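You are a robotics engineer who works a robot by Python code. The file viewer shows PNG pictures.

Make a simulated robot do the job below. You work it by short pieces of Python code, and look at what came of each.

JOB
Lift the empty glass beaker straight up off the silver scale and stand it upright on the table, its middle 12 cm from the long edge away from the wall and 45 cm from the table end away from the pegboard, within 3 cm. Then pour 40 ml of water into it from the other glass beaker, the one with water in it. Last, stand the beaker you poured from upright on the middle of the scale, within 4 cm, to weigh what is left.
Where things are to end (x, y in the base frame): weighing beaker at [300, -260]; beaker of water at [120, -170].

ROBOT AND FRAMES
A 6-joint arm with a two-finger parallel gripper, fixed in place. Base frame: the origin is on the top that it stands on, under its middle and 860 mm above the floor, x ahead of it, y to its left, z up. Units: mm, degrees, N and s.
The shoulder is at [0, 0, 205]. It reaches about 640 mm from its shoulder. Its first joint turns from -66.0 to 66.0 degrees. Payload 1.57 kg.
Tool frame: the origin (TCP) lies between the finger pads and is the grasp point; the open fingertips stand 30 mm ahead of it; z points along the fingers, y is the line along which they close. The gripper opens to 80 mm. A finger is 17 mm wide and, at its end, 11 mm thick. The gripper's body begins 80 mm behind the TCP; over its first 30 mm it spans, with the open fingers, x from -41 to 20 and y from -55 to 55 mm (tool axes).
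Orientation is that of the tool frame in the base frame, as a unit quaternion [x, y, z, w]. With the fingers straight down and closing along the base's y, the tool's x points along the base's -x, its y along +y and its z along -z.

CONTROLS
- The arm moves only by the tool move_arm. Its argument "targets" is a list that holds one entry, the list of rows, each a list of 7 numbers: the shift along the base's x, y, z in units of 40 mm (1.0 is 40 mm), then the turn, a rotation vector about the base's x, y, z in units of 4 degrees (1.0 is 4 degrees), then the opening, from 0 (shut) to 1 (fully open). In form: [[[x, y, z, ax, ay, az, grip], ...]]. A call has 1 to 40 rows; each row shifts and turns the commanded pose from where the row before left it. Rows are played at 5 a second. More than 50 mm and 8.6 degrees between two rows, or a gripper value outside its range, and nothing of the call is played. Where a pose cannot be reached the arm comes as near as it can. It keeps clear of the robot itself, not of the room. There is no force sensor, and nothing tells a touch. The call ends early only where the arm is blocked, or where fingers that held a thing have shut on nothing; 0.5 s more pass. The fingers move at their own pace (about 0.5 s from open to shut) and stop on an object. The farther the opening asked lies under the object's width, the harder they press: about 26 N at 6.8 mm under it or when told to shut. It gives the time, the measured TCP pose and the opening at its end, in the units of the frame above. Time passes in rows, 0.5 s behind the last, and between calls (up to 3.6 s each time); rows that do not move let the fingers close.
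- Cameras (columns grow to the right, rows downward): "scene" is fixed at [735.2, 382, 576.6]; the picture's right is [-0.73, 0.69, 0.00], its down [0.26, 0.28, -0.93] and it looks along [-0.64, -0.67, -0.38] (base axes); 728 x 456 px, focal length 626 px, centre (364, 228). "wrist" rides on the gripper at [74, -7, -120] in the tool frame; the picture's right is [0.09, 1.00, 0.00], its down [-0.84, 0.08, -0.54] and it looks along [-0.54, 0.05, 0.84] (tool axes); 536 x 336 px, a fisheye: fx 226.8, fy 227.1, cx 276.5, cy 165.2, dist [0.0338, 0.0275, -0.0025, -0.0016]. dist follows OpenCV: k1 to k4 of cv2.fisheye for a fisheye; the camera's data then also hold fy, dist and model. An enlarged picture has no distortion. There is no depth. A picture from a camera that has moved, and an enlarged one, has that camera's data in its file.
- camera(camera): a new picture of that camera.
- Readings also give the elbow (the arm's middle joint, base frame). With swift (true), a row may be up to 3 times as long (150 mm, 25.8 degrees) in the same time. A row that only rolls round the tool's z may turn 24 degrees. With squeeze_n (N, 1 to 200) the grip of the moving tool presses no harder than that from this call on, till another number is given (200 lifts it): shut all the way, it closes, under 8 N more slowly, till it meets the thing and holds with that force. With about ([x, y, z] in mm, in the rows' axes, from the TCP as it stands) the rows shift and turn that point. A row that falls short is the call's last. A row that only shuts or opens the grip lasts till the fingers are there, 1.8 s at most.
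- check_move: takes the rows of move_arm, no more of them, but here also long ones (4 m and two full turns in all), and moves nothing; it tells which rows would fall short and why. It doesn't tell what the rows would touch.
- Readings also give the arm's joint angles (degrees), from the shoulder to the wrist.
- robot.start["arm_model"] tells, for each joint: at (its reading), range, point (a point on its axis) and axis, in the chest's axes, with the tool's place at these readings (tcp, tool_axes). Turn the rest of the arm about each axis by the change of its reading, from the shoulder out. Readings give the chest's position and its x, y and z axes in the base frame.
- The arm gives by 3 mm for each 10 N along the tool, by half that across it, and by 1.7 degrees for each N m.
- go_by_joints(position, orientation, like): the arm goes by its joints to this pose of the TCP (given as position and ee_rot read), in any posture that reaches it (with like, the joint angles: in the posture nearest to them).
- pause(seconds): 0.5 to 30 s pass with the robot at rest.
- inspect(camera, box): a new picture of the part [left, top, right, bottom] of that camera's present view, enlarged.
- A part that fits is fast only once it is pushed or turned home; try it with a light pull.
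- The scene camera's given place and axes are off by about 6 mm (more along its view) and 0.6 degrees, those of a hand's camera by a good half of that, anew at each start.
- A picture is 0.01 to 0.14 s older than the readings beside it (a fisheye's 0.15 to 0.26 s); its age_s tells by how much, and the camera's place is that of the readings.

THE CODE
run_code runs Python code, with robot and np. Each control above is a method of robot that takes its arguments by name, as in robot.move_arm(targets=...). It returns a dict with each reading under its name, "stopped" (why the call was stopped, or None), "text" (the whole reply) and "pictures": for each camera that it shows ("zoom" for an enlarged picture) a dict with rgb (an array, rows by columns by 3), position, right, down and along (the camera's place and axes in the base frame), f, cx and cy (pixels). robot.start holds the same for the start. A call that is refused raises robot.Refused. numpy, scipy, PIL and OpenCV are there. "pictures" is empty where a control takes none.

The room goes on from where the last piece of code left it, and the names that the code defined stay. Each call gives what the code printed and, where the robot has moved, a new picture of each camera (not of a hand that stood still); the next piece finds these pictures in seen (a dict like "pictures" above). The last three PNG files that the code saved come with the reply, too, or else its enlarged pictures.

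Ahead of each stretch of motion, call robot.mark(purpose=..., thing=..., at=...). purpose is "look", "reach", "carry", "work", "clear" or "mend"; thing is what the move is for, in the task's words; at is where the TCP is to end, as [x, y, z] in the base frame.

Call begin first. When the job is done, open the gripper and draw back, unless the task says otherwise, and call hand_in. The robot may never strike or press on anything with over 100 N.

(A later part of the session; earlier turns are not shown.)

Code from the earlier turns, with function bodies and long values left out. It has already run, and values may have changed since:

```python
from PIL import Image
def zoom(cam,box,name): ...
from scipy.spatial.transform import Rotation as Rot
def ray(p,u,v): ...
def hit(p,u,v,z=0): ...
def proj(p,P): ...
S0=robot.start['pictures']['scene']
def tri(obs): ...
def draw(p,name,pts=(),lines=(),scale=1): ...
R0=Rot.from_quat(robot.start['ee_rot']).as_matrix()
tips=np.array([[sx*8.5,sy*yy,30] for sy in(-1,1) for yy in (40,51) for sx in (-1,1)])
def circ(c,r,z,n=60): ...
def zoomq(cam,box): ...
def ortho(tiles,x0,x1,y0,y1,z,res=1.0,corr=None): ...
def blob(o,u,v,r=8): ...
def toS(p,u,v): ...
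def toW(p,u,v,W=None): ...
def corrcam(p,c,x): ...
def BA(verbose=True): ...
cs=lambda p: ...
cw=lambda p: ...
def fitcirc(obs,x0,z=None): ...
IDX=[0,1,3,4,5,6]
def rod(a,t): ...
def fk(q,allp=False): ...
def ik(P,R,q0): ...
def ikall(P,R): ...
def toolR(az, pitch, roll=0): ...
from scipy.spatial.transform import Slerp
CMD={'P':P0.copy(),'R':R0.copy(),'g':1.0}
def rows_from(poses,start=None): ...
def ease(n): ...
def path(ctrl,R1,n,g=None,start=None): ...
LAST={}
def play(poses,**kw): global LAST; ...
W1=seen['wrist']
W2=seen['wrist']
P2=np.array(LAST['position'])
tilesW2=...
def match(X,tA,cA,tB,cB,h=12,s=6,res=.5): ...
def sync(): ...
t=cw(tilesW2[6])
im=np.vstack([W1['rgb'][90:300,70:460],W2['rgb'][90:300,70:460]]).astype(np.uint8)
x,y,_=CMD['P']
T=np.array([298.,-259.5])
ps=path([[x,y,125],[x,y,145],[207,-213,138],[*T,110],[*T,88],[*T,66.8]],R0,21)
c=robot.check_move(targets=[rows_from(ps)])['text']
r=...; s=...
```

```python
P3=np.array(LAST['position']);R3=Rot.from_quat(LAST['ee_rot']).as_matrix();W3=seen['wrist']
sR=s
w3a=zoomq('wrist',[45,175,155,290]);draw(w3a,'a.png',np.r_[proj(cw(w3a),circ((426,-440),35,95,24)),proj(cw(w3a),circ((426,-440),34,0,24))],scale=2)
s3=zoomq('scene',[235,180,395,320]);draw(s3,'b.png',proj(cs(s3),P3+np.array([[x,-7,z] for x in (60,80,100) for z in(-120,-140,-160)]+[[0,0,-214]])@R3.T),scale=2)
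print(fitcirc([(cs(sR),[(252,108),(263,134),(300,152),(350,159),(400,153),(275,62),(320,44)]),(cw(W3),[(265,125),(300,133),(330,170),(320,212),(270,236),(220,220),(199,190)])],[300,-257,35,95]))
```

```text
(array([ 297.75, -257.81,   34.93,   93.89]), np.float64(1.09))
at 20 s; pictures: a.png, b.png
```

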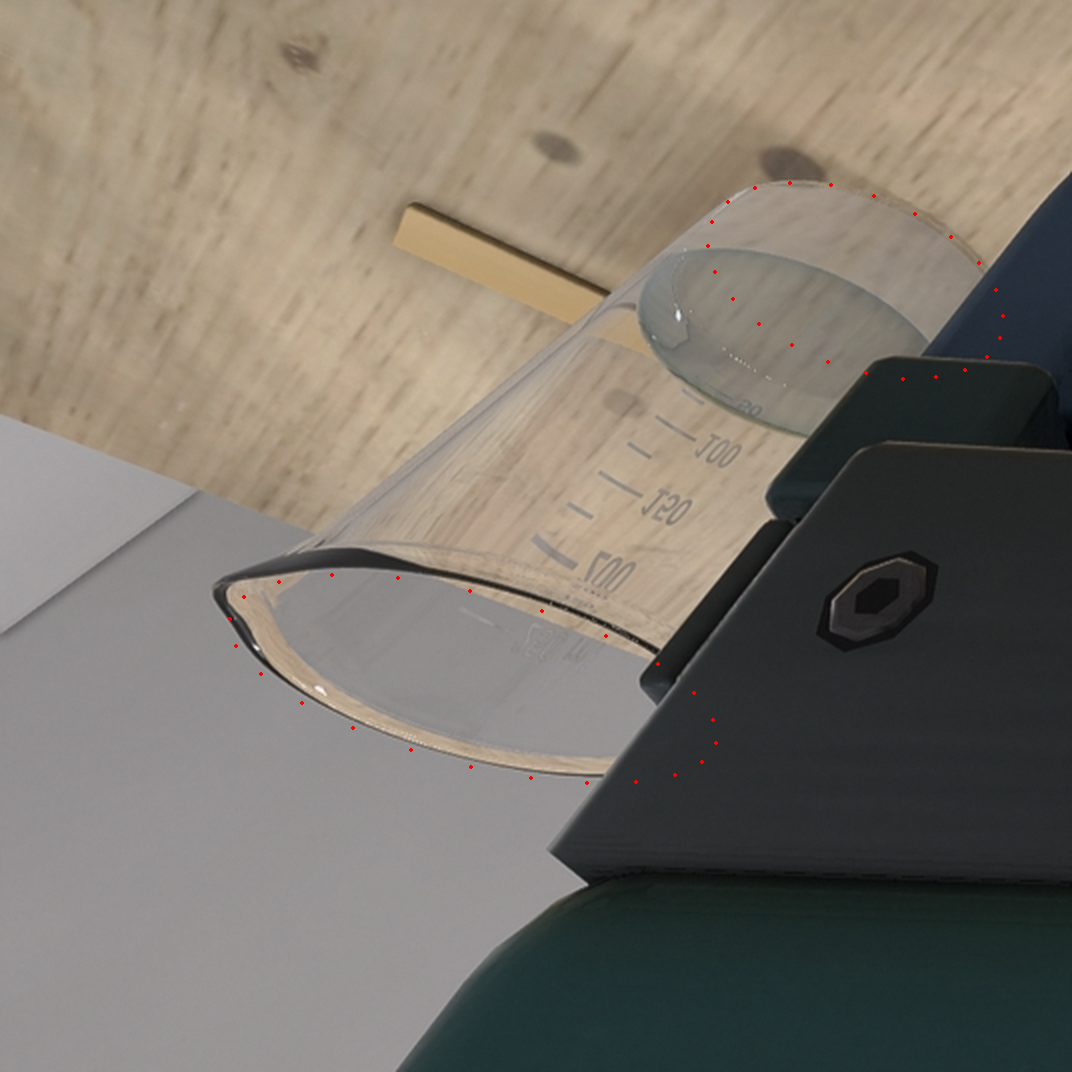

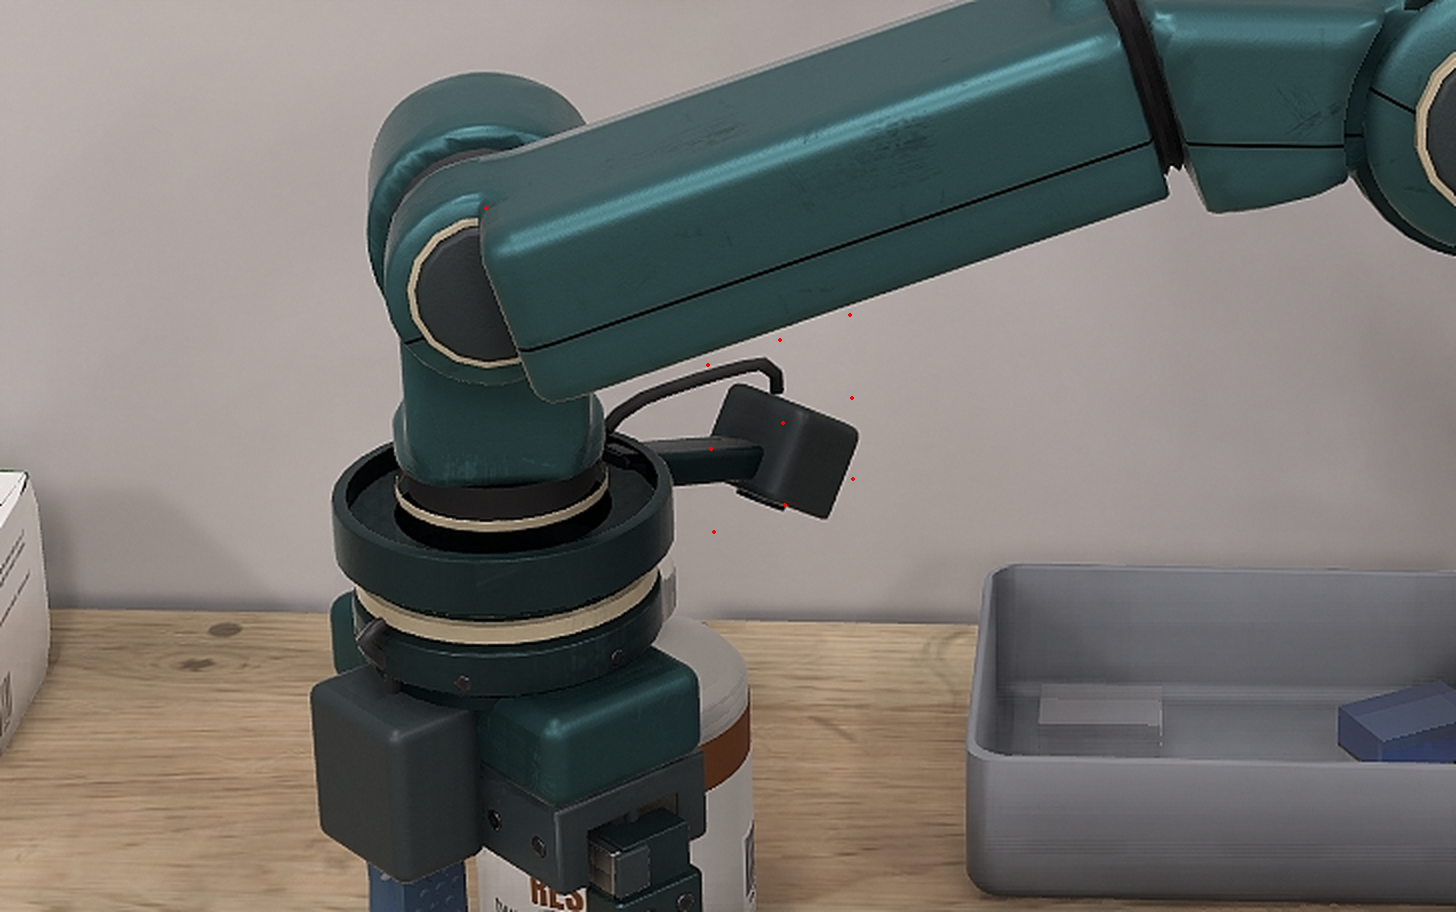

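```python
def hitcyl(p,u,v,c,r,far=True):
    d=ray(p,u,v);o=p['position'][:2]-c;a=d[:2]@d[:2];b=o@d[:2];D=b*b-a*(o@o-r*r)
    return p['position']+d*(-b+(1 if far else -1)*np.sqrt(D))/a
t=cw(tilesW2[6])
M=np.array([hitcyl(t,u/2,v/2,np.array([117.7,-165.3]),34.7) for u,v in [(335,440),(316,505),(293,579),(266,664),(234,766)]])
print(M);k=np.polyfit([50,100,150,200,250],M[:,2]-17.3,1);print(k,'r',np.sqrt(1000/k[0]/np.pi))
def vol(th,r=33.2,H=92.5,lip=3.5):
    x=np.linspace(-r,r,2001);h=np.clip(H-(r+lip-x)*np.tan(np.radians(th)),0,None)
    return (2*np.sqrt(r*r-x*x)*h).sum()*(x[1]-x[0])/1000
for th in range(56,82,2):print(th,round(vol(th),1),round(vol(th,lip=0),1),end=' | ')
print()
Bw=np.array([426.,-440.]);Br=np.array([298.5,-257.5])
def boxpts(x,y,z,n=5):
    return np.array([[a,b,c] for a in np.linspace(*x,max(2,int(abs(x[1]-x[0])/n)+1)) for b in np.linspace(*y,max(2,int(abs(y[1]-y[0])/n)+1)) for c in np.linspace(*z,max(2,int(abs(z[1]-z[0])/n)+1))])
def toolparts(op):
    h=op/2;D={}
    D['finger']=(np.vstack([boxpts((-8.5,8.5),(s*h,s*(h+11)),(0,30),4) for s in(-1,1)]+[boxpts((-8.5,8.5),(s*h,s*(h+15)),(-80,3),4) for s in(-1,1)]),0)
    D['body']=(np.vstack([boxpts((-20,20),(-55,55),(-118,-78),10),boxpts((-43,-20),(-18,18),(-118,-78),10)]),0)
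    D['ring']=(np.vstack([circ((0,0),37,z,20) for z in(-120,-135,-152)]),0)
    D['cam']=(np.array([[81,-7,-136.]]),20);D['arm']=(np.array([[x,-7,-142.] for x in(40,50,60)]),12)
    D['wrist']=(np.array([[0,0,z] for z in np.linspace(-160,-214,5)]),28)
    return D
TP80=toolparts(80);TP69=toolparts(69)
def dcyl(X,c,r,h):
    a=np.hypot(X[:,0]-c[0],X[:,1]-c[1])-r;b=X[:,2]-h
    return np.where((a>0)&(b>0),np.hypot(a,b),np.maximum(a,b))
def dscale(X):
    q=X[:,:2]-[130,-150];a=np.abs(q@[.70,.714])-112;b=np.abs(q@[.714,-.70])-82;c=X[:,2]-20
    return np.linalg.norm(np.clip([a,b,c],0,None),axis=0)
def clear(P,R,q,TP=TP80,held=None,water=True):
    parts={k:(P+v@R.T,r) for k,(v,r) in TP.items()}
    pts=fk(q,True)[2];pz=fk([q[0],q[1],q[2],q[3]+180,0,0],True)[2];e=(pts[4]+pz[4])/2
    parts['fore']=(np.linspace(pts[3],e,12),30);parts['elbow']=(np.linspace(pts[1],pts[2],8),40)
    if held is not None:parts['held']=(P+held@R.T,0)
    out={}
    obs={'recv':lambda X:dcyl(X,Br,36,95),'table':lambda X:X[:,2],'bottle':lambda X:dcyl(X,(183,-384),35,120),'scale':dscale}
    if water:obs['water']=lambda X:np.minimum(dcyl(X,Bw,35,95),np.linalg.norm(X-[Bw[0]-25,Bw[1]-24.5,92],axis=1)-5)
    for o,f in obs.items():
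        d,k=min((f(X).min()-r,k) for k,(X,r) in parts.items());out[o]=(int(round(d)),k)
    return out
for az in (-45,-42,-39,-36):
  for pitch,h,sh in ((22,55,8),(25,55,10),(25,50,10),(27,50,12)):
    R=toolR(az,pitch);P=np.r_[Bw,h]-sh*R[:,2];q,e=ik(P,R,[42,88,40,0,-10,0])
    P2_=P-55*R[:,2]+[0,0,0];q2,e2=ik(P2_,R,q+[0,-10,20,0,-10,0])
    print(az,pitch,h,sh,q.round(),round(e,1),clear(P,R,q),'\n     pre',q2.round(),clear(P2_,R,q2))
for az in (-105,-112,-120,-130):
    R=toolR(az,25);P=np.array([122,-165,17.3+55])-10*R[:,2];print(az,ik(P,R,[-10,30,130,80,-90,0]))
```

```text
[[ 140.98 -191.03   33.08]
 [ 141.12 -190.91   47.71]
 [ 141.14 -190.89   62.48]
 [ 141.12 -190.9    77.24]
 [ 141.13 -190.9    92.31]]
[0.3  0.86] r 32.79340009291431
56 132.9 150.1 | 58 120.3 137.8 | 60 108.0 125.6 | 62 96.1 113.6 | 64 84.7 101.9 | 66 73.7 90.6 | 68 63.3 79.7 | 70 53.4 69.3 | 72 44.2 59.3 | 74 35.5 49.9 | 76 27.6 41.0 | 78 20.3 32.7 | 80 13.9 25.0 | 
-45 22 55 8 [ 42.  81.  34.  36.  -4. -34.] 2.6 {'recv': (10, 'wrist'), 'table': (14, 'cam'), 'bottle': (71, 'wrist'), 'scale': (145, 'wrist'), 'water': (5, 'finger')} 
     pre [ 40.  62.  76.  10. -26.  -7.] {'recv': (-10, 'cam'), 'table': (34, 'cam'), 'bottle': (50, 'body'), 'scale': (102, 'cam'), 'water': (13, 'finger')}
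-45 25 55 10 [ 42.  79.  37.  19.  -3. -18.] 6.4 {'recv': (14, 'cam'), 'table': (23, 'cam'), 'bottle': (74, 'wrist'), 'scale': (147, 'cam'), 'water': (5, 'finger')} 
     pre [ 40.  60.  74.  13. -19. -10.] {'recv': (-10, 'cam'), 'table': (47, 'cam'), 'bottle': (51, 'body'), 'scale': (105, 'cam'), 'water': (14, 'finger')}
-45 25 50 10 [ 42.  80.  36.  20.  -3. -19.] 6.3 {'recv': (14, 'cam'), 'table': (18, 'cam'), 'bottle': (73, 'wrist'), 'scale': (147, 'cam'), 'water': (5, 'finger')} 
     pre [ 40.  61.  74.  12. -20. -10.] {'recv': (-10, 'cam'), 'table': (42, 'cam'), 'bottle': (51, 'body'), 'scale': (103, 'cam'), 'water': (14, 'finger')}
-45 27 50 12 [42. 80. 37.  2. -0. -1.] 7.5 {'recv': (12, 'cam'), 'table': (25, 'cam'), 'bottle': (75, 'wrist'), 'scale': (146, 'cam'), 'water': (5, 'finger')} 
     pre [ 40.  60.  72.  15. -16. -13.] {'recv': (-10, 'cam'), 'table': (50, 'cam'), 'bottle': (51, 'body'), 'scale': (105, 'cam'), 'water': (14, 'finger')}
-42 22 55 8 [42. 81. 41. -1. -9.  1.] 0.0 {'recv': (12, 'fore'), 'table': (14, 'cam'), 'bottle': (60, 'wrist'), 'scale': (135, 'fore'), 'water': (5, 'finger')} 
     pre [ 42.  62.  78.  -1. -28.   0.] {'recv': (1, 'cam'), 'table': (34, 'cam'), 'bottle': (44, 'body'), 'scale': (103, 'cam'), 'water': (13, 'finger')}
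-42 25 55 10 [42. 80. 40. -3. -4.  3.] 0.0 {'recv': (20, 'cam'), 'table': (23, 'cam'), 'bottle': (64, 'wrist'), 'scale': (144, 'fore'), 'water': (5, 'finger')} 
     pre [ 42.  60.  77.  -1. -22.   0.] {'recv': (1, 'cam'), 'table': (47, 'cam'), 'bottle': (44, 'body'), 'scale': (105, 'cam'), 'water': (14, 'finger')}
-42 25 50 10 [42. 81. 39. -3. -5.  2.] 0.0 {'recv': (18, 'fore'), 'table': (18, 'cam'), 'bottle': (62, 'wrist'), 'scale': (140, 'fore'), 'water': (5, 'finger')} 
     pre [ 42.  61.  76.  -1. -22.   0.] {'recv': (1, 'cam'), 'table': (42, 'cam'), 'bottle': (44, 'body'), 'scale': (104, 'cam'), 'water': (14, 'finger')}
-42 27 50 12 [42. 80. 39. -6. -2.  6.] 0.0 {'recv': (19, 'cam'), 'table': (25, 'cam'), 'bottle': (65, 'wrist'), 'scale': (144, 'fore'), 'water': (5, 'finger')} 
     pre [ 42.  60.  75.  -1. -18.   1.] {'recv': (1, 'cam'), 'table': (50, 'cam'), 'bottle': (44, 'body'), 'scale': (106, 'cam'), 'water': (14, 'finger')}
-39 22 55 8 [ 44.  81.  45. -20. -14.  18.] 0.0 {'recv': (2, 'fore'), 'table': (14, 'cam'), 'bottle': (50, 'wrist'), 'scale': (126, 'fore'), 'water': (5, 'finger')} 
     pre [ 45.  62.  79. -10. -30.   7.] {'recv': (10, 'body'), 'table': (34, 'cam'), 'bottle': (38, 'body'), 'scale': (104, 'cam'), 'water': (13, 'finger')}
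-39 25 55 10 [ 44.  79.  45. -27. -11.  25.] 0.0 {'recv': (9, 'fore'), 'table': (23, 'cam'), 'bottle': (54, 'wrist'), 'scale': (132, 'fore'), 'water': (5, 'finger')} 
     pre [ 45.  60.  78. -12. -24.   9.] {'recv': (13, 'cam'), 'table': (47, 'cam'), 'bottle': (39, 'body'), 'scale': (106, 'cam'), 'water': (14, 'finger')}
-39 25 50 10 [ 44.  80.  45. -27. -11.  24.] 0.0 {'recv': (5, 'fore'), 'table': (18, 'cam'), 'bottle': (52, 'wrist'), 'scale': (128, 'fore'), 'water': (5, 'finger')} 
     pre [ 44.  61.  78. -12. -25.   9.] {'recv': (13, 'cam'), 'table': (42, 'cam'), 'bottle': (39, 'body'), 'scale': (105, 'cam'), 'water': (14, 'finger')}
-39 27 50 12 [ 45.  79.  46. -33.  -9.  30.] 0.0 {'recv': (9, 'fore'), 'table': (25, 'cam'), 'bottle': (55, 'wrist'), 'scale': (132, 'fore'), 'water': (5, 'finger')} 
     pre [ 44.  60.  78. -14. -21.  10.] {'recv': (13, 'cam'), 'table': (50, 'cam'), 'bottle': (39, 'body'), 'scale': (107, 'cam'), 'water': (14, 'finger')}
-36 22 55 8 [ 46.  81.  46. -34. -17.  29.] 0.0 {'recv': (-5, 'fore'), 'table': (14, 'cam'), 'bottle': (40, 'wrist'), 'scale': (120, 'fore'), 'water': (5, 'finger')} 
     pre [ 47.  63.  79. -20. -31.  13.] {'recv': (10, 'body'), 'table': (34, 'cam'), 'bottle': (33, 'ring'), 'scale': (106, 'cam'), 'water': (13, 'finger')}
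-36 25 55 10 [ 47.  79.  47. -42. -14.  36.] 0.0 {'recv': (3, 'fore'), 'table': (23, 'cam'), 'bottle': (44, 'wrist'), 'scale': (126, 'fore'), 'water': (5, 'finger')} 
     pre [ 47.  61.  79. -23. -26.  16.] {'recv': (20, 'body'), 'table': (47, 'cam'), 'bottle': (35, 'body'), 'scale': (108, 'cam'), 'water': (14, 'finger')}
-36 25 50 10 [ 47.  81.  46. -41. -15.  36.] 0.0 {'recv': (-2, 'fore'), 'table': (18, 'cam'), 'bottle': (43, 'wrist'), 'scale': (122, 'fore'), 'water': (5, 'finger')} 
     pre [ 47.  62.  79. -22. -27.  16.] {'recv': (15, 'body'), 'table': (42, 'cam'), 'bottle': (35, 'body'), 'scale': (106, 'cam'), 'water': (14, 'finger')}
-36 27 50 12 [ 47.  79.  47. -48. -13.  42.] 0.0 {'recv': (4, 'fore'), 'table': (25, 'cam'), 'bottle': (46, 'wrist'), 'scale': (126, 'fore'), 'water': (5, 'finger')} 
     pre [ 47.  60.  78. -25. -23.  18.] {'recv': (21, 'body'), 'table': (50, 'cam'), 'bottle': (35, 'body'), 'scale': (108, 'cam'), 'water': (14, 'finger')}
-105 (array([ -5.01,  41.1 , 131.91, 112.87, -67.56,  -7.09]), np.float64(1.9863987317139826e-13))
-112 (array([ -1.25,  41.83, 125.69, 117.87, -70.4 , -12.15]), np.float64(2.7376662416635454e-13))
-120 (array([  2.88,  43.3 , 118.61, 123.  , -74.12, -16.68]), np.float64(3.2638598837238246e-13))
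-130 (array([  7.88,  45.79, 109.79, 128.62, -79.3 , -20.87]), np.float64(2.1869725284221364e-12))
at 20 s; pictures: none, as the robot has not moved
```

```python
qn=lambda:np.array(LAST['joint angles'])[IDX]
print(fk(qn())[0],LAST['position'])
def sim(ps,q,step=1,**kw):
    for i,(P,R,g) in enumerate(ps):
        q,e=ik(P,R,q)
        if i%step==0 or i==len(ps)-1:print(P.round(),q.round(),round(e,1),' '.join(f'{k}:{v[0]}{v[1]}' for k,v in clear(P,R,q,**kw).items()))
    return q
Rg=toolR(-42,25);Pg=np.r_[Bw,55]-9*Rg[:,2];hz=np.array([np.cos(np.radians(-41)),np.sin(np.radians(-41)),0])
RB=toolR(-41,22);PB=Pg-62*hz+[0,0,70]
RA=toolR(-22,62);st={'P':np.r_[T,66.3],'R':R0,'g':1.0}
def path2(ctrl,R1,n,start,f0=0.0,f1=1.0,g=None):
    ps=path(ctrl,R1,n,g=g,start=start);sl=Slerp([0,1],Rot.from_matrix([start['R'],R1]))
    w=np.clip((ease(n)-f0)/(f1-f0),0,1);w=w*w*(3-2*w) if (f0>0 and f1<1) else (w**1.3 if f0>0 else 1-(1-w)**1.3)
    return [(p,sl(x).as_matrix(),g_) for (p,_,g_),x in zip(ps,w)]
psA=path2([[*T,110],[*T,150],[345,-305,185]],RA,15,st,f0=.36)
print(np.abs(np.array(rows_from(psA,st))[:,3:6]).max(0)*4)
qA=sim(psA,qn())
qB,e=ik(PB,RB,[42,50,70,0,-10,0]);print('B',PB,qB,e)
for s_ in np.linspace(0,1,6):
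    q=qA+(qB-qA)*s_;P,R=fk(q);print(P.round(),clear(P,R,q))
stB={'P':PB,'R':RB,'g':1.0}
psC=path([Pg-50*hz+[0,0,22],Pg],Rg,12,start=stB)
sim(psC,qB)
```

```text
[ 297.94 -257.19   65.82] [297.8, -257.1, 66.0]
[0.86 4.44 3.46]
[ 298. -260.   68.] [ 35.  56.  50.   0.  74. -35.] 0.0 recv:2finger table:38finger bottle:87body scale:75finger water:138finger
[ 298. -260.   73.] [ 35.  56.  49.   0.  75. -35.] 0.0 recv:2finger table:43finger bottle:88body scale:76finger water:138finger
[ 298. -259.   81.] [ 35.  55.  48.   0.  77. -35.] 0.0 recv:2finger table:51finger bottle:91body scale:79finger water:138finger
[ 298. -260.   91.] [ 35.  55.  45.   0.  80. -35.] 0.0 recv:2finger table:61finger bottle:92finger scale:84finger water:138finger
[ 298. -260.  104.] [ 35.  55.  42.   0.  83. -35.] 0.0 recv:2finger table:74finger bottle:92finger scale:91finger water:138finger
[ 298. -259.  119.] [ 35.  55.  37.   0.  88. -35.] 0.0 recv:2finger table:89finger bottle:92finger scale:100finger water:140finger
[ 298. -260.  134.] [ 36.  52.  38.   1.  88. -34.] 0.0 recv:9finger table:103finger bottle:92finger scale:112finger water:141finger
[ 305. -266.  147.] [ 37.  51.  36.   2.  87. -32.] 0.0 recv:21finger table:116finger bottle:95finger scale:130finger water:134finger
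[ 313. -274.  157.] [ 38.  50.  35.   4.  85. -30.] 0.0 recv:30finger table:125finger bottle:99finger scale:147finger water:125finger
[ 322. -282.  166.] [ 39.  49.  36.   6.  81. -27.] 0.0 recv:39finger table:133finger bottle:104finger scale:165finger water:118finger
[ 329. -290.  173.] [ 39.  47.  39.   7.  76. -25.] 0.0 recv:46finger table:140finger bottle:109finger scale:178elbow water:112finger
[ 336. -296.  178.] [ 40.  45.  42.   8.  72. -23.] 0.0 recv:54finger table:146finger bottle:113finger scale:178elbow water:108finger
[ 341. -301.  182.] [ 40.  44.  44.   9.  68. -22.] 0.0 recv:61finger table:151finger bottle:116finger scale:178elbow water:105finger
[ 344. -304.  184.] [ 40.  43.  46.   9.  65. -21.] 0.0 recv:66finger table:154finger bottle:119finger scale:178elbow water:104finger
[ 345. -305.  185.] [ 40.  43.  46.  10.  64. -21.] 0.0 recv:68finger table:155finger bottle:119finger scale:178elbow water:103finger
B [ 373.15 -393.87  128.8 ] [ 43.04  50.75  85.57  -4.59 -24.38   3.42] 1.141204545990981e-13
[ 345. -305.  185.] {'recv': (68, 'finger'), 'table': (155, 'finger'), 'bottle': (119, 'finger'), 'scale': (178, 'elbow'), 'water': (103, 'finger')}
[ 357. -339.  165.] {'recv': (75, 'finger'), 'table': (133, 'finger'), 'bottle': (113, 'finger'), 'scale': (178, 'elbow'), 'water': (72, 'finger')}
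[ 365. -367.  149.] {'recv': (83, 'cam'), 'table': (118, 'finger'), 'bottle': (88, 'cam'), 'scale': (175, 'cam'), 'water': (52, 'finger')}
[ 369. -386.  138.] {'recv': (51, 'cam'), 'table': (109, 'finger'), 'bottle': (65, 'cam'), 'scale': (151, 'cam'), 'water': (40, 'finger')}
[ 372. -395.  131.] {'recv': (25, 'cam'), 'table': (106, 'finger'), 'bottle': (54, 'cam'), 'scale': (132, 'cam'), 'water': (29, 'finger')}
[ 373. -394.  129.] {'recv': (8, 'cam'), 'table': (85, 'cam'), 'bottle': (50, 'body'), 'scale': (116, 'cam'), 'water': (29, 'finger')}
[ 373. -394.  127.] [ 43.  51.  85.  -5. -24.   3.] 0.0 recv:7cam table:83cam bottle:49body scale:116cam water:28finger
[ 374. -395.  123.] [ 43.  52.  85.  -4. -25.   3.] 0.0 recv:6cam table:79cam bottle:46body scale:114cam water:26finger
[ 376. -397.  115.] [ 43.  54.  83.  -4. -24.   3.] 0.0 recv:5cam table:72cam bottle:44body scale:112cam water:22finger
[ 380. -399.  106.] [ 43.  56.  81.  -4. -24.   3.] 0.0 recv:4cam table:64cam bottle:43body scale:111cam water:17finger
[ 384. -403.   96.] [ 43.  59.  77.  -3. -23.   2.] 0.0 recv:4cam table:55cam bottle:44body scale:113cam water:12finger
[ 390. -409.   86.] [ 43.  62.  72.  -3. -21.   2.] 0.0 recv:5cam table:46cam bottle:49body scale:116cam water:8finger
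[ 397. -414.   78.] [ 43.  66.  66.  -3. -18.   2.] 0.0 recv:7cam table:39cam bottle:56body scale:122cam water:5finger
[ 404. -421.   70.] [ 42.  70.  59.  -2. -15.   2.] 0.0 recv:10cam table:32cam bottle:61ring scale:130cam water:5finger
[ 410. -426.   65.] [ 42.  74.  52.  -2. -11.   2.] 0.0 recv:14cam table:28cam bottle:63wrist scale:137cam water:5finger
[ 415. -431.   62.] [42. 77. 45. -2. -8.  2.] 0.0 recv:17cam table:25cam bottle:63wrist scale:143cam water:5finger
[ 419. -434.   59.] [42. 79. 40. -3. -5.  3.] 0.0 recv:20cam table:23cam bottle:64wrist scale:144fore water:5finger
[ 420. -435.   59.] [42. 80. 39. -3. -4.  3.] 0.0 recv:21cam table:23cam bottle:64wrist scale:143fore water:5finger
at 20 s; pictures: none, as the robot has not moved
```

```python
hd=lambda a:np.array([np.cos(np.radians(a)),np.sin(np.radians(a)),0])
RB=toolR(-36,25);PB=Pg-52*hd(-36)+[0,0,55]
qB,e=ik(PB,RB,[42,50,70,0,-10,0]);print('B',PB,qB,e)
for s_ in np.linspace(0,1,9):
    q=qA+(qB-qA)*s_;P,R=fk(q);print(P.round(),clear(P,R,q))
stB={'P':PB,'R':RB,'g':1.0}
psC=path([Pg-38*hd(-38)+[0,0,18],Pg],Rg,11,start=stB)
sim(psC,qB)
```

```text
B [ 377.87 -403.98  113.8 ] [ 46.98  55.1   81.22 -26.17 -23.06  19.64] 1.2979216609419923e-13
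[ 345. -305.  185.] {'recv': (68, 'finger'), 'table': (155, 'finger'), 'bottle': (119, 'finger'), 'scale': (178, 'elbow'), 'water': (103, 'finger')}
[ 346. -337.  171.] {'recv': (67, 'finger'), 'table': (138, 'finger'), 'bottle': (107, 'finger'), 'scale': (178, 'elbow'), 'water': (84, 'finger')}
[ 346. -365.  159.] {'recv': (78, 'finger'), 'table': (125, 'finger'), 'bottle': (100, 'finger'), 'scale': (178, 'elbow'), 'water': (72, 'finger')}
[ 347. -388.  150.] {'recv': (86, 'finger'), 'table': (115, 'finger'), 'bottle': (81, 'cam'), 'scale': (178, 'elbow'), 'water': (52, 'finger')}
[ 349. -405.  142.] {'recv': (76, 'cam'), 'table': (108, 'finger'), 'bottle': (60, 'cam'), 'scale': (166, 'cam'), 'water': (33, 'finger')}
[ 354. -415.  135.] {'recv': (60, 'cam'), 'table': (103, 'finger'), 'bottle': (42, 'cam'), 'scale': (154, 'cam'), 'water': (20, 'finger')}
[ 361. -418.  128.] {'recv': (46, 'cam'), 'table': (99, 'finger'), 'bottle': (32, 'cam'), 'scale': (142, 'cam'), 'water': (11, 'finger')}
[ 369. -415.  121.] {'recv': (34, 'cam'), 'table': (95, 'finger'), 'bottle': (31, 'cam'), 'scale': (132, 'cam'), 'water': (9, 'finger')}
[ 378. -404.  114.] {'recv': (23, 'cam'), 'table': (78, 'cam'), 'bottle': (37, 'cam'), 'scale': (121, 'cam'), 'water': (17, 'finger')}
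[ 378. -404.  112.] [ 47.  55.  81. -26. -23.  19.] 0.0 recv:23cam table:76cam bottle:38cam scale:121cam water:17finger
[ 380. -405.  108.] [ 47.  56.  80. -24. -23.  18.] 0.0 recv:22cam table:72cam bottle:39cam scale:120cam water:14finger
[ 383. -407.  102.] [ 46.  58.  78. -22. -22.  17.] 0.0 recv:20cam table:66cam bottle:41cam scale:119cam water:11finger
[ 387. -410.   94.] [ 45.  61.  75. -19. -21.  15.] 0.0 recv:18cam table:58cam bottle:44body scale:120cam water:9finger
[ 392. -413.   85.] [ 45.  63.  71. -17. -20.  13.] 0.0 recv:16cam table:49cam bottle:48cam scale:122cam water:7finger
[ 398. -418.   77.] [ 44.  67.  65. -14. -18.  11.] 0.0 recv:15cam table:41cam bottle:53cam scale:126cam water:5finger
[ 405. -423.   70.] [ 43.  70.  59. -11. -15.  10.] 0.0 recv:15cam table:34cam bottle:58cam scale:132cam water:4finger
[ 411. -427.   65.] [ 43.  74.  52.  -9. -11.   8.] 0.0 recv:17cam table:29cam bottle:60wrist scale:138cam water:4finger
[ 416. -431.   62.] [43. 77. 46. -7. -8.  6.] 0.0 recv:19cam table:26cam bottle:62wrist scale:143fore water:5finger
[ 419. -434.   59.] [42. 79. 41. -4. -5.  4.] 0.0 recv:20cam table:24cam bottle:63wrist scale:143fore water:5finger
[ 420. -435.   59.] [42. 80. 39. -3. -4.  3.] 0.0 recv:21cam table:23cam bottle:64wrist scale:143fore water:5finger
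at 20 s; pictures: none, as the robot has not moved
```

```python
PB=Pg-60*hd(-36)+[0,0,88]
qB,e=ik(PB,RB,[42,50,70,0,-10,0]);print('B',PB,qB,e)
mins=[min(v[0] for v in clear(*fk(qA+(qB-qA)*s_),qA+(qB-qA)*s_).values()) for s_ in np.linspace(0,1,12)];print(mins)
assert min(mins)>20
robot.mark(purpose='clear',thing='empty glass beaker',at=[345,-305,185])
T2=np.array([298.,-258.3])
st={'P':CMD['P'],'R':R0,'g':1.0}
psA=[(CMD['P'],R0,1.0)]+path2([[*T2,110],[*T2,155],[345,-305,185]],RA,14,st,f0=.38)
c=robot.check_move(targets=[rows_from(psA)])['text'];print(c)
assert c.startswith('every')
r=play(psA)
if r['stopped'] is None:
    robot.mark(purpose='reach',thing='glass beaker with water',at=[float(v) for v in Pg.round()])
    LAST=robot.go_by_joints(position=PB.tolist(),orientation=Rot.from_matrix(RB).as_quat().tolist(),like=np.insert(qB,2,0).tolist())
    print(LAST['text']);CMD['P'],CMD['R']=PB,RB
```

```text
B [ 371.4  -399.27  146.8 ] [ 47.47  48.25  85.3  -30.53 -20.78  23.97] 1.9012294134254632e-13
[68, 67, 73, 79, 64, 53, 44, 38, 35, 34, 35, 37]
every row is in reach
t 23.7 stopped None pos [344.5, -303.7, 184.9] err [-0.5  1.3 -0.1] rot err [0.1  0.16 0.27] open 79.9 q [40.5, 42.9, 0.0, 46.7, 9.5, 64.2, -20.8]
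t: 26.4
position: [371.5, -399.1, 147.3]
ee_rot: [0.26, 0.803, -0.166, 0.51]
opening: 79.9
joint angles: [47.4, 48.3, 0.0, 85.1, -30.7, -20.5, 24.0]
elbow: [125.8, -136.4, 337.6]
chest position: [0.7, 0.2, 205.8]
chest axes: [[1.0, 0.0, 0.0], [0.0, 1.0, 0.0], [0.0, 0.0, 1.0]]
at 26 s; pictures: scene, wrist
```

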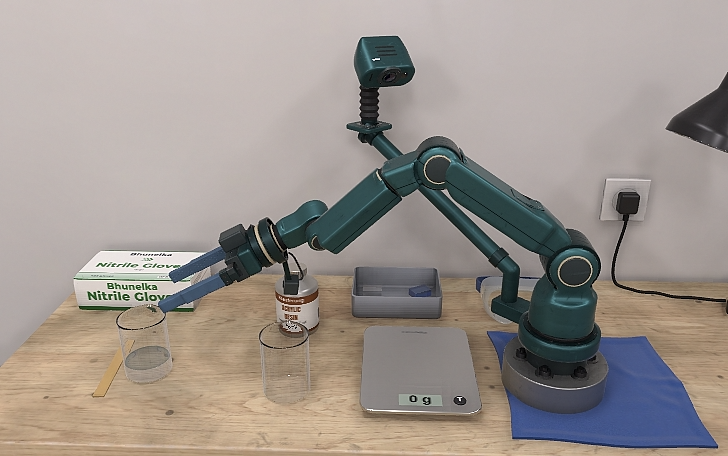

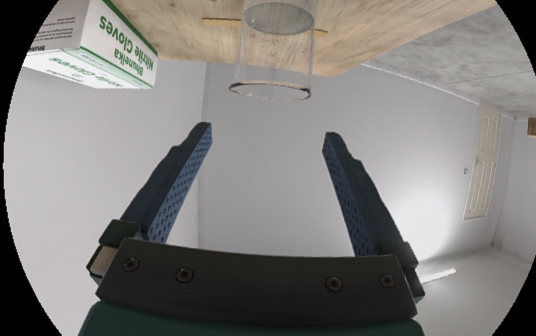

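```python
P4=np.array(LAST['position']);R4=Rot.from_quat(LAST['ee_rot']).as_matrix()
w4=zoomq('wrist',[210,0,335,115]);draw(w4,'a.png',np.r_[proj(cw(w4),circ(Bw,35,94.5,24)),proj(cw(w4),circ(Bw,33,23,24))],scale=2)
sE=zoomq('scene',[240,312,332,412]);draw(sE,'b.png',np.r_[proj(cs(sE),circ(Br,35,94.5,24)),proj(cs(sE),circ(Br,35,0,24))],scale=2)
sE6=zoomq('scene',[225,345,346,421])
s4=zoomq('scene',[105,250,235,345]);draw(s4,'c.png',np.r_[proj(cs(s4),circ(Bw,35,94.5,24)),proj(cs(s4),P4+tips@R4.T)])
```

```text
at 26 s; pictures: a.png, b.png, c.png
```

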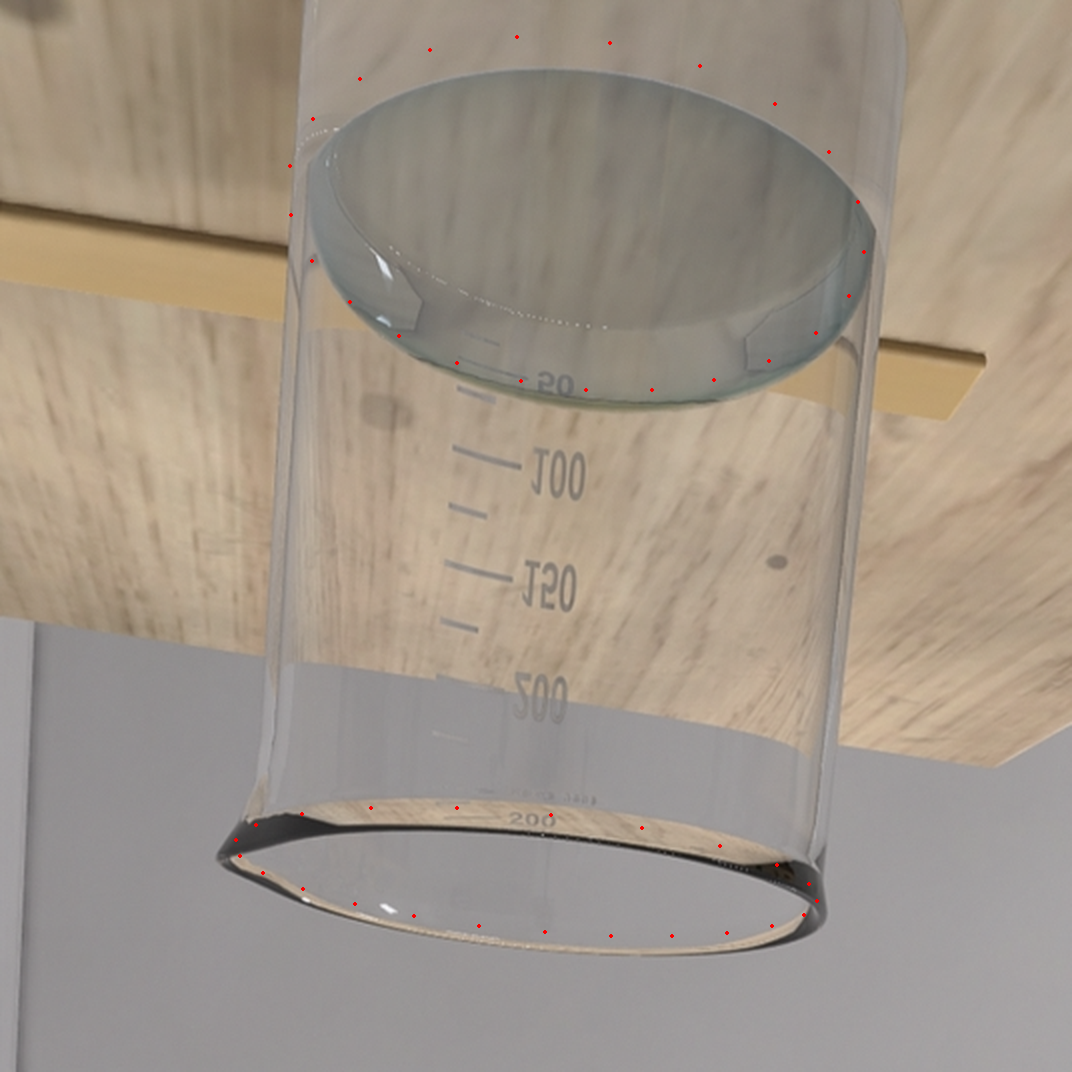

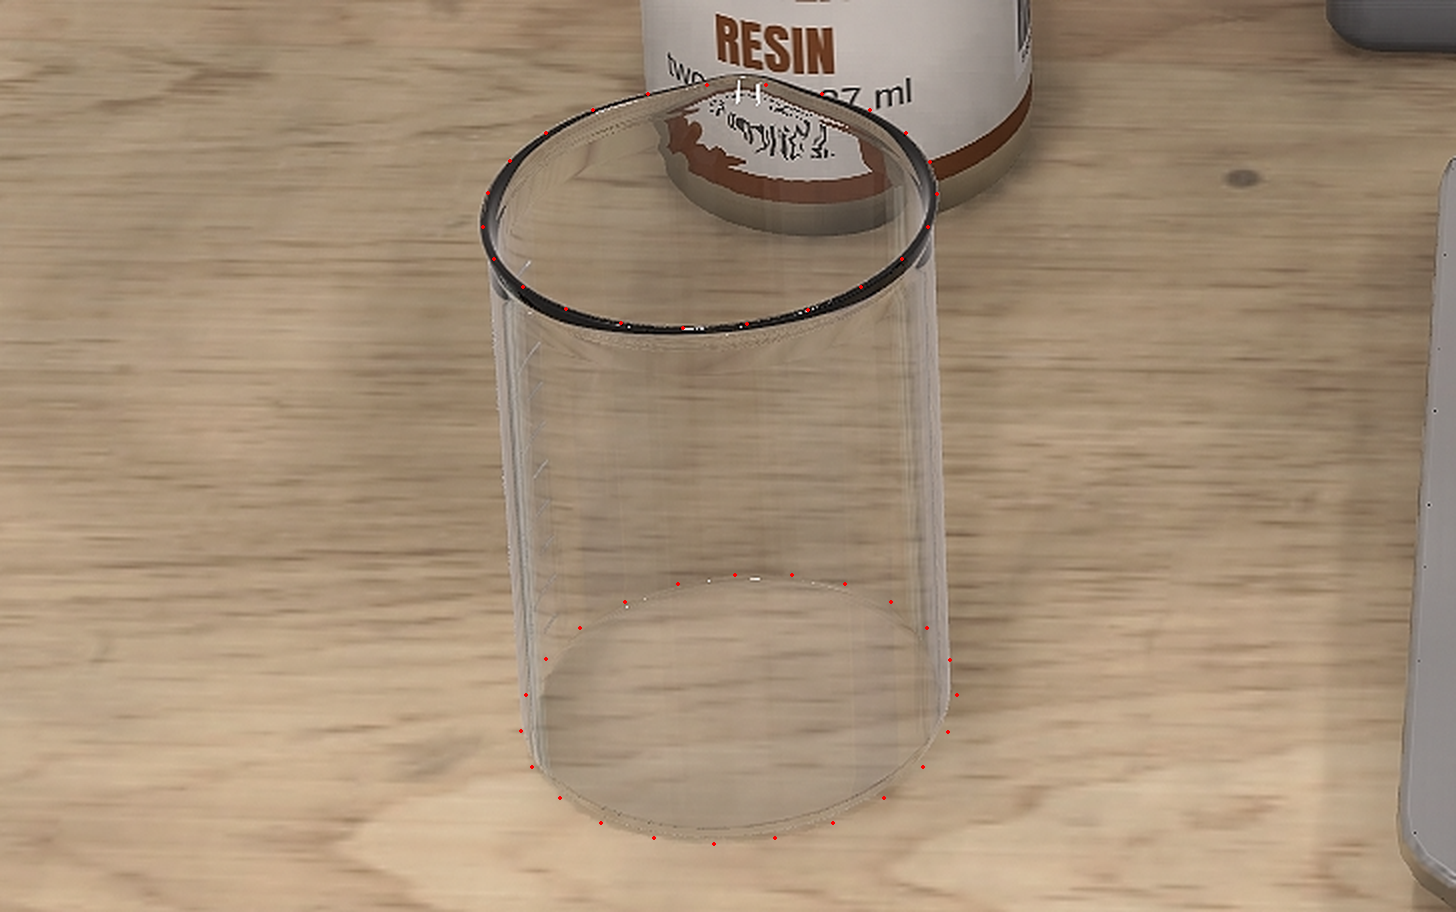

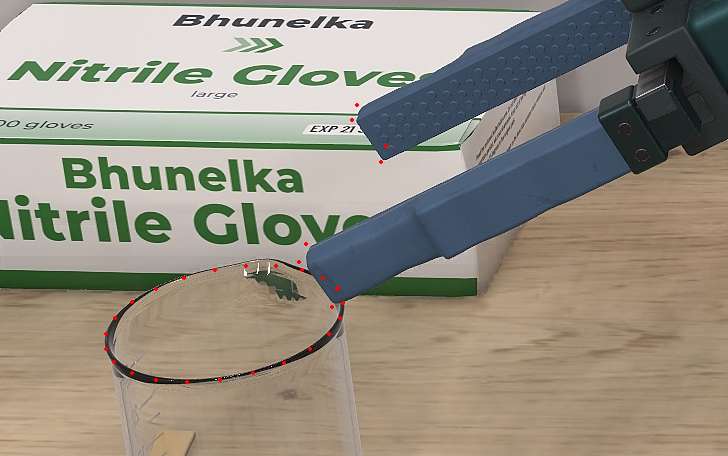

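```python
Pg2=Pg+[0,0,1.0]
psC=path2([Pg-48*hd(-37.5)+[0,0,24],Pg2],Rg,13,dict(CMD),f0=.3)
sim(psC,qn())
c=robot.check_move(targets=[rows_from(psC)])['text'];print(c)
q=qn();m=[]
for P,R,g in psC:
    q,e=ik(P,R,q);cl=clear(P,R,q);m.append((cl['recv'][0],cl['water'][0]))
m=np.min(m,0);print(m)
assert c.startswith('every') and m[0]>=12 and m[1]>=3
r=play(psC)
s=zoomq('scene',[100,270,340,420]);draw(s,'a.png',scale=2)
w5=zoomq('wrist',[185,40,355,200]);draw(w5,'b.png',np.r_[proj(cw(w5),circ(Bw,35,94.5,24)),proj(cw(w5),circ(Bw,33,23,24))],scale=2)
```

```text
[ 372. -399.  145.] [ 47.  49.  85. -30. -21.  24.] 0.0 recv:36cam table:109cam bottle:37cam scale:135cam water:38finger
[ 372. -400.  141.] [ 47.  49.  85. -29. -21.  23.] 0.0 recv:33cam table:105cam bottle:37cam scale:133cam water:34finger
[ 374. -401.  133.] [ 47.  51.  84. -28. -22.  22.] 0.0 recv:29cam table:97cam bottle:37cam scale:129cam water:28finger
[ 376. -402.  124.] [ 47.  53.  82. -27. -22.  21.] 0.0 recv:25cam table:88cam bottle:37cam scale:125cam water:21finger
[ 380. -405.  113.] [ 47.  56.  80. -26. -23.  20.] 0.0 recv:22cam table:77cam bottle:38cam scale:123cam water:15finger
[ 385. -408.  101.] [ 46.  59.  77. -23. -22.  18.] 0.0 recv:20cam table:65cam bottle:41cam scale:121cam water:10finger
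[ 390. -412.   90.] [ 45.  62.  72. -20. -21.  16.] 0.0 recv:18cam table:54cam bottle:45cam scale:123cam water:7finger
[ 397. -417.   80.] [ 45.  66.  67. -17. -18.  14.] 0.0 recv:17cam table:44cam bottle:50cam scale:127cam water:5finger
[ 404. -422.   72.] [ 44.  70.  60. -14. -15.  12.] 0.0 recv:17cam table:37cam bottle:56cam scale:132cam water:4finger
[ 410. -427.   67.] [ 43.  73.  53. -11. -12.  10.] 0.0 recv:17cam table:31cam bottle:60wrist scale:139cam water:5finger
[ 415. -431.   63.] [43. 77. 46. -8. -8.  7.] 0.0 recv:19cam table:27cam bottle:62wrist scale:144fore water:5finger
[ 419. -434.   61.] [42. 79. 41. -5. -5.  5.] 0.0 recv:20cam table:25cam bottle:64wrist scale:144fore water:5finger
[ 420. -435.   60.] [42. 80. 39. -3. -4.  3.] 0.0 recv:21cam table:24cam bottle:64wrist scale:144fore water:5finger
every row is in reach
[17  4]
t 29.6 stopped None pos [420.3, -434.6, 57.9] err [ 0.36 -0.06 -1.9 ] rot err [-0.08  0.13  0.09] open 79.9 q [42.3, 79.9, 0.0, 39.3, -4.5, -4.2, 4.3]
at 30 s; pictures: scene, wrist, a.png, b.png
```

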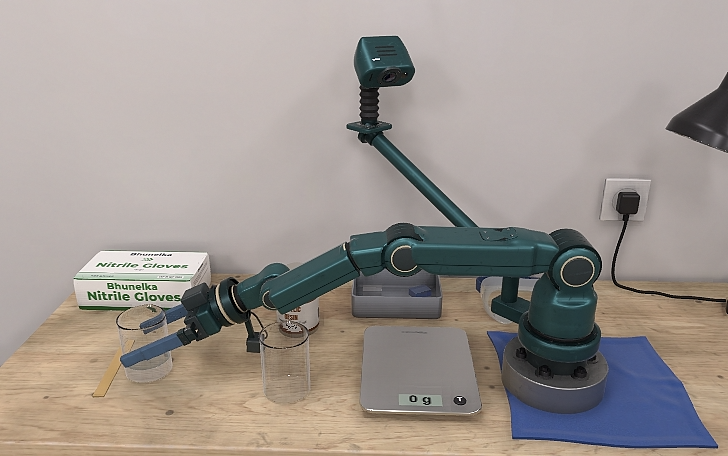

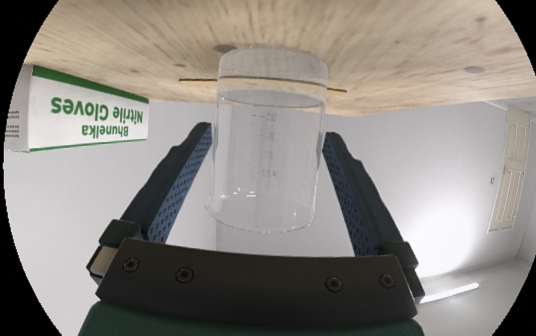

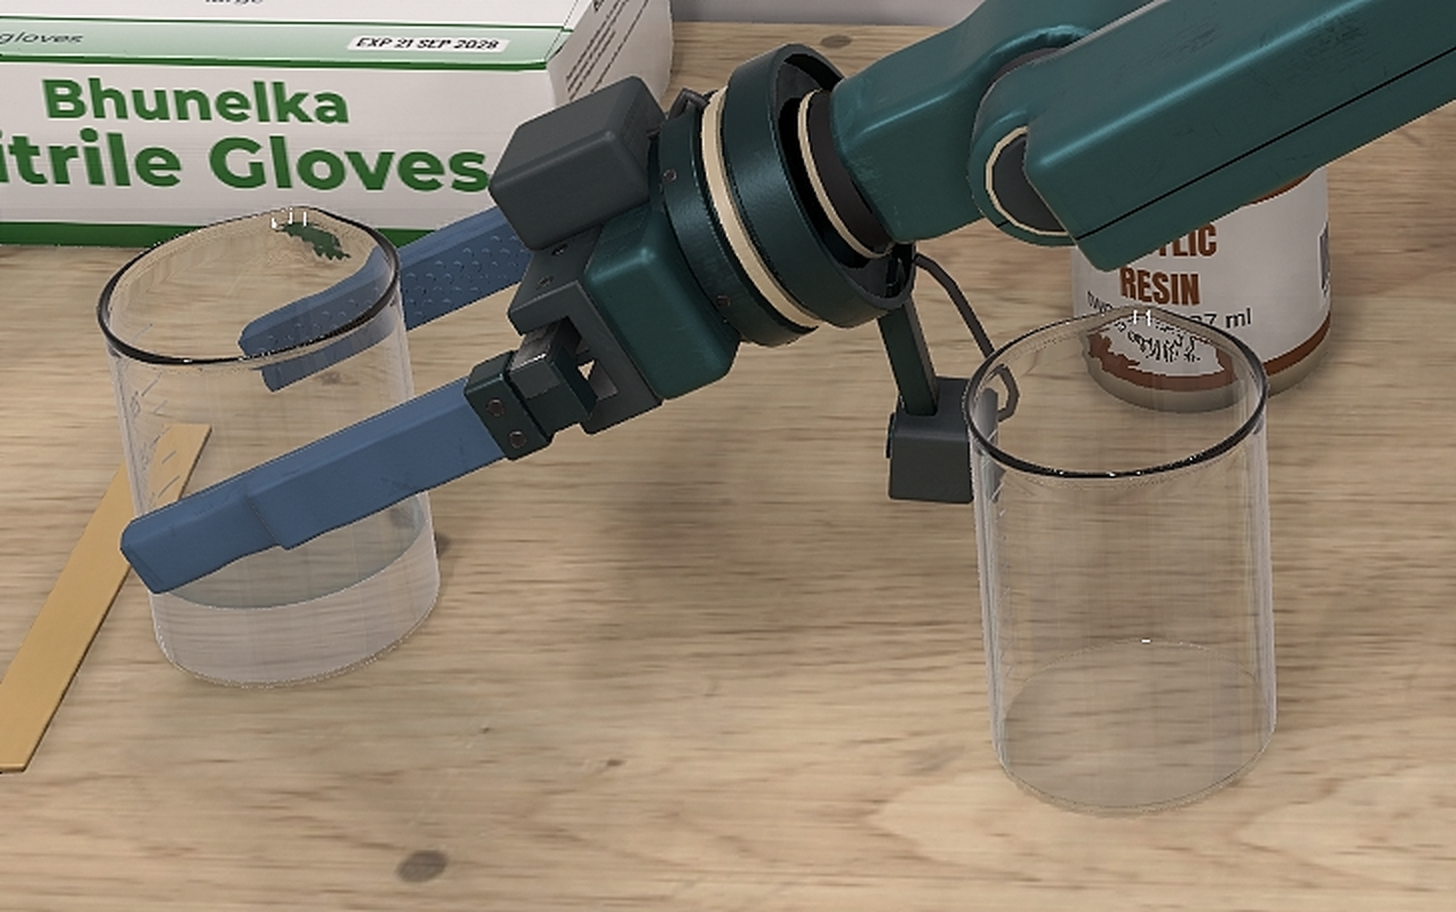

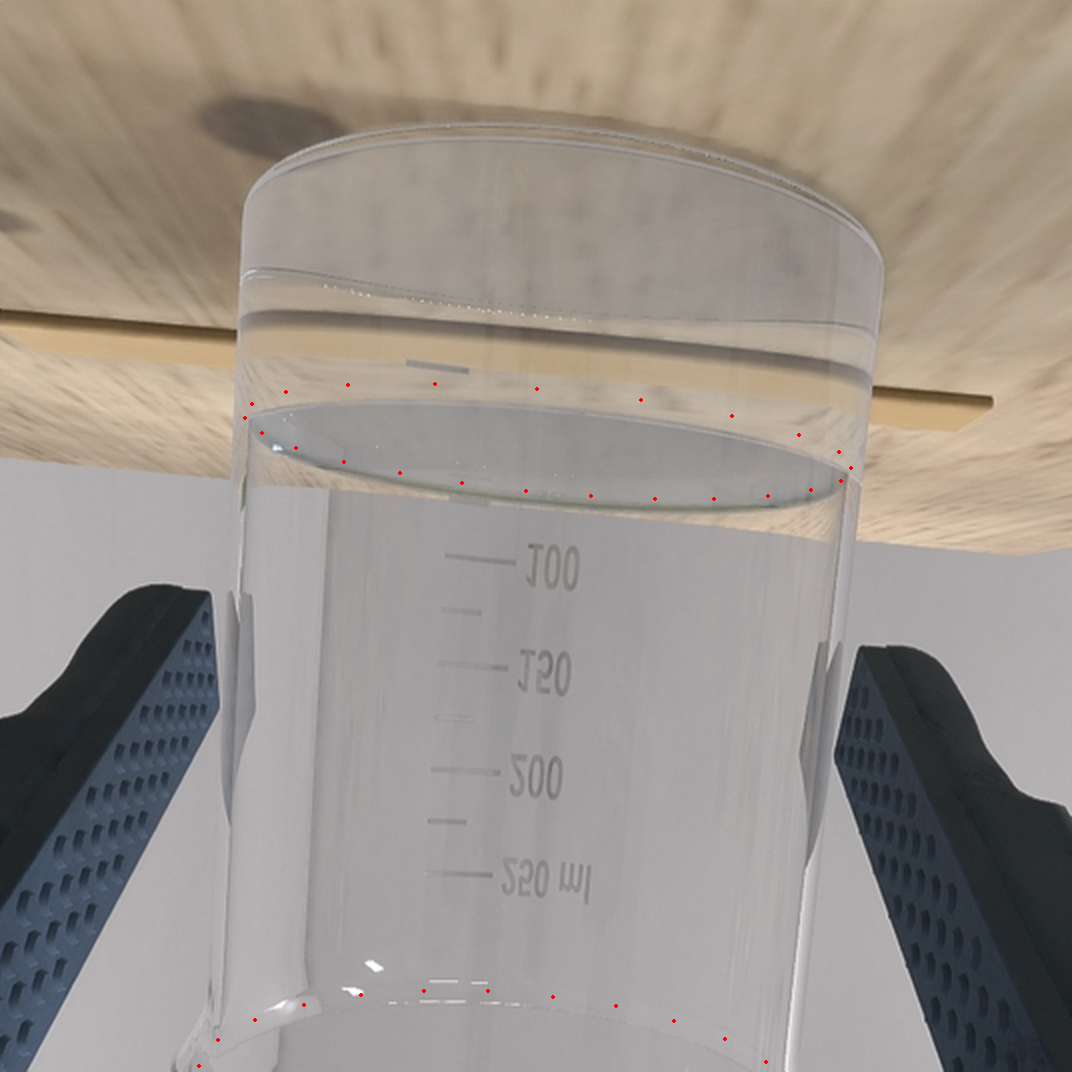

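```python
r=play([(CMD['P'],CMD['R'],0.0)]*2)
Pgr=np.array(r['position']);Rgr=Rot.from_quat(r['ee_rot']).as_matrix()
w6=zoomq('wrist',[165,35,375,245]);draw(w6,'a.png')
robot.mark(purpose='carry',thing='glass beaker with water',at=[330,-215,150])
ps=path([CMD['P']+[0,0,12],CMD['P']+[0,0,24]-8*hd(-42)],Rg,5)
sim(ps,qn(),TP=TP69,water=False)
r=play(ps)
w7=zoomq('wrist',[165,35,375,245]);draw(w7,'b.png')
s7=zoomq('scene',[90,280,230,395]);draw(s7,'c.png')
```

```text
t 30.5 stopped None pos [420.4, -434.6, 58.3] err [ 0.46 -0.06 -1.5 ] rot err [0.13 0.12 0.24] open 71.7 q [42.3, 79.9, 0.0, 39.4, -4.5, -4.2, 4.3]
[ 420. -434.   62.] [42. 79. 39. -3. -4.  3.] 0.0 recv:21cam table:26cam bottle:65wrist scale:146fore
[ 419. -434.   69.] [42. 78. 41. -3. -4.  3.] 0.0 recv:20cam table:33cam bottle:67wrist scale:149cam
[ 417. -432.   76.] [42. 75. 45. -2. -5.  2.] 0.0 recv:18cam table:40cam bottle:69cam scale:148cam
[ 415. -430.   82.] [42. 73. 48. -2. -6.  2.] 0.0 recv:17cam table:46cam bottle:68cam scale:147cam
[ 414. -429.   84.] [42. 72. 49. -2. -6.  2.] 0.0 recv:16cam table:48cam bottle:67cam scale:146cam
t 32.0 stopped None pos [414.0, -428.7, 83.0] err [ 0.01  0.49 -0.8 ] rot err [-0.08  0.13  0.09] open 71.7 q [42.3, 71.8, 0.0, 49.9, -3.4, -6.5, 3.1]
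at 32 s; pictures: scene, wrist, a.png, b.png, c.png
```

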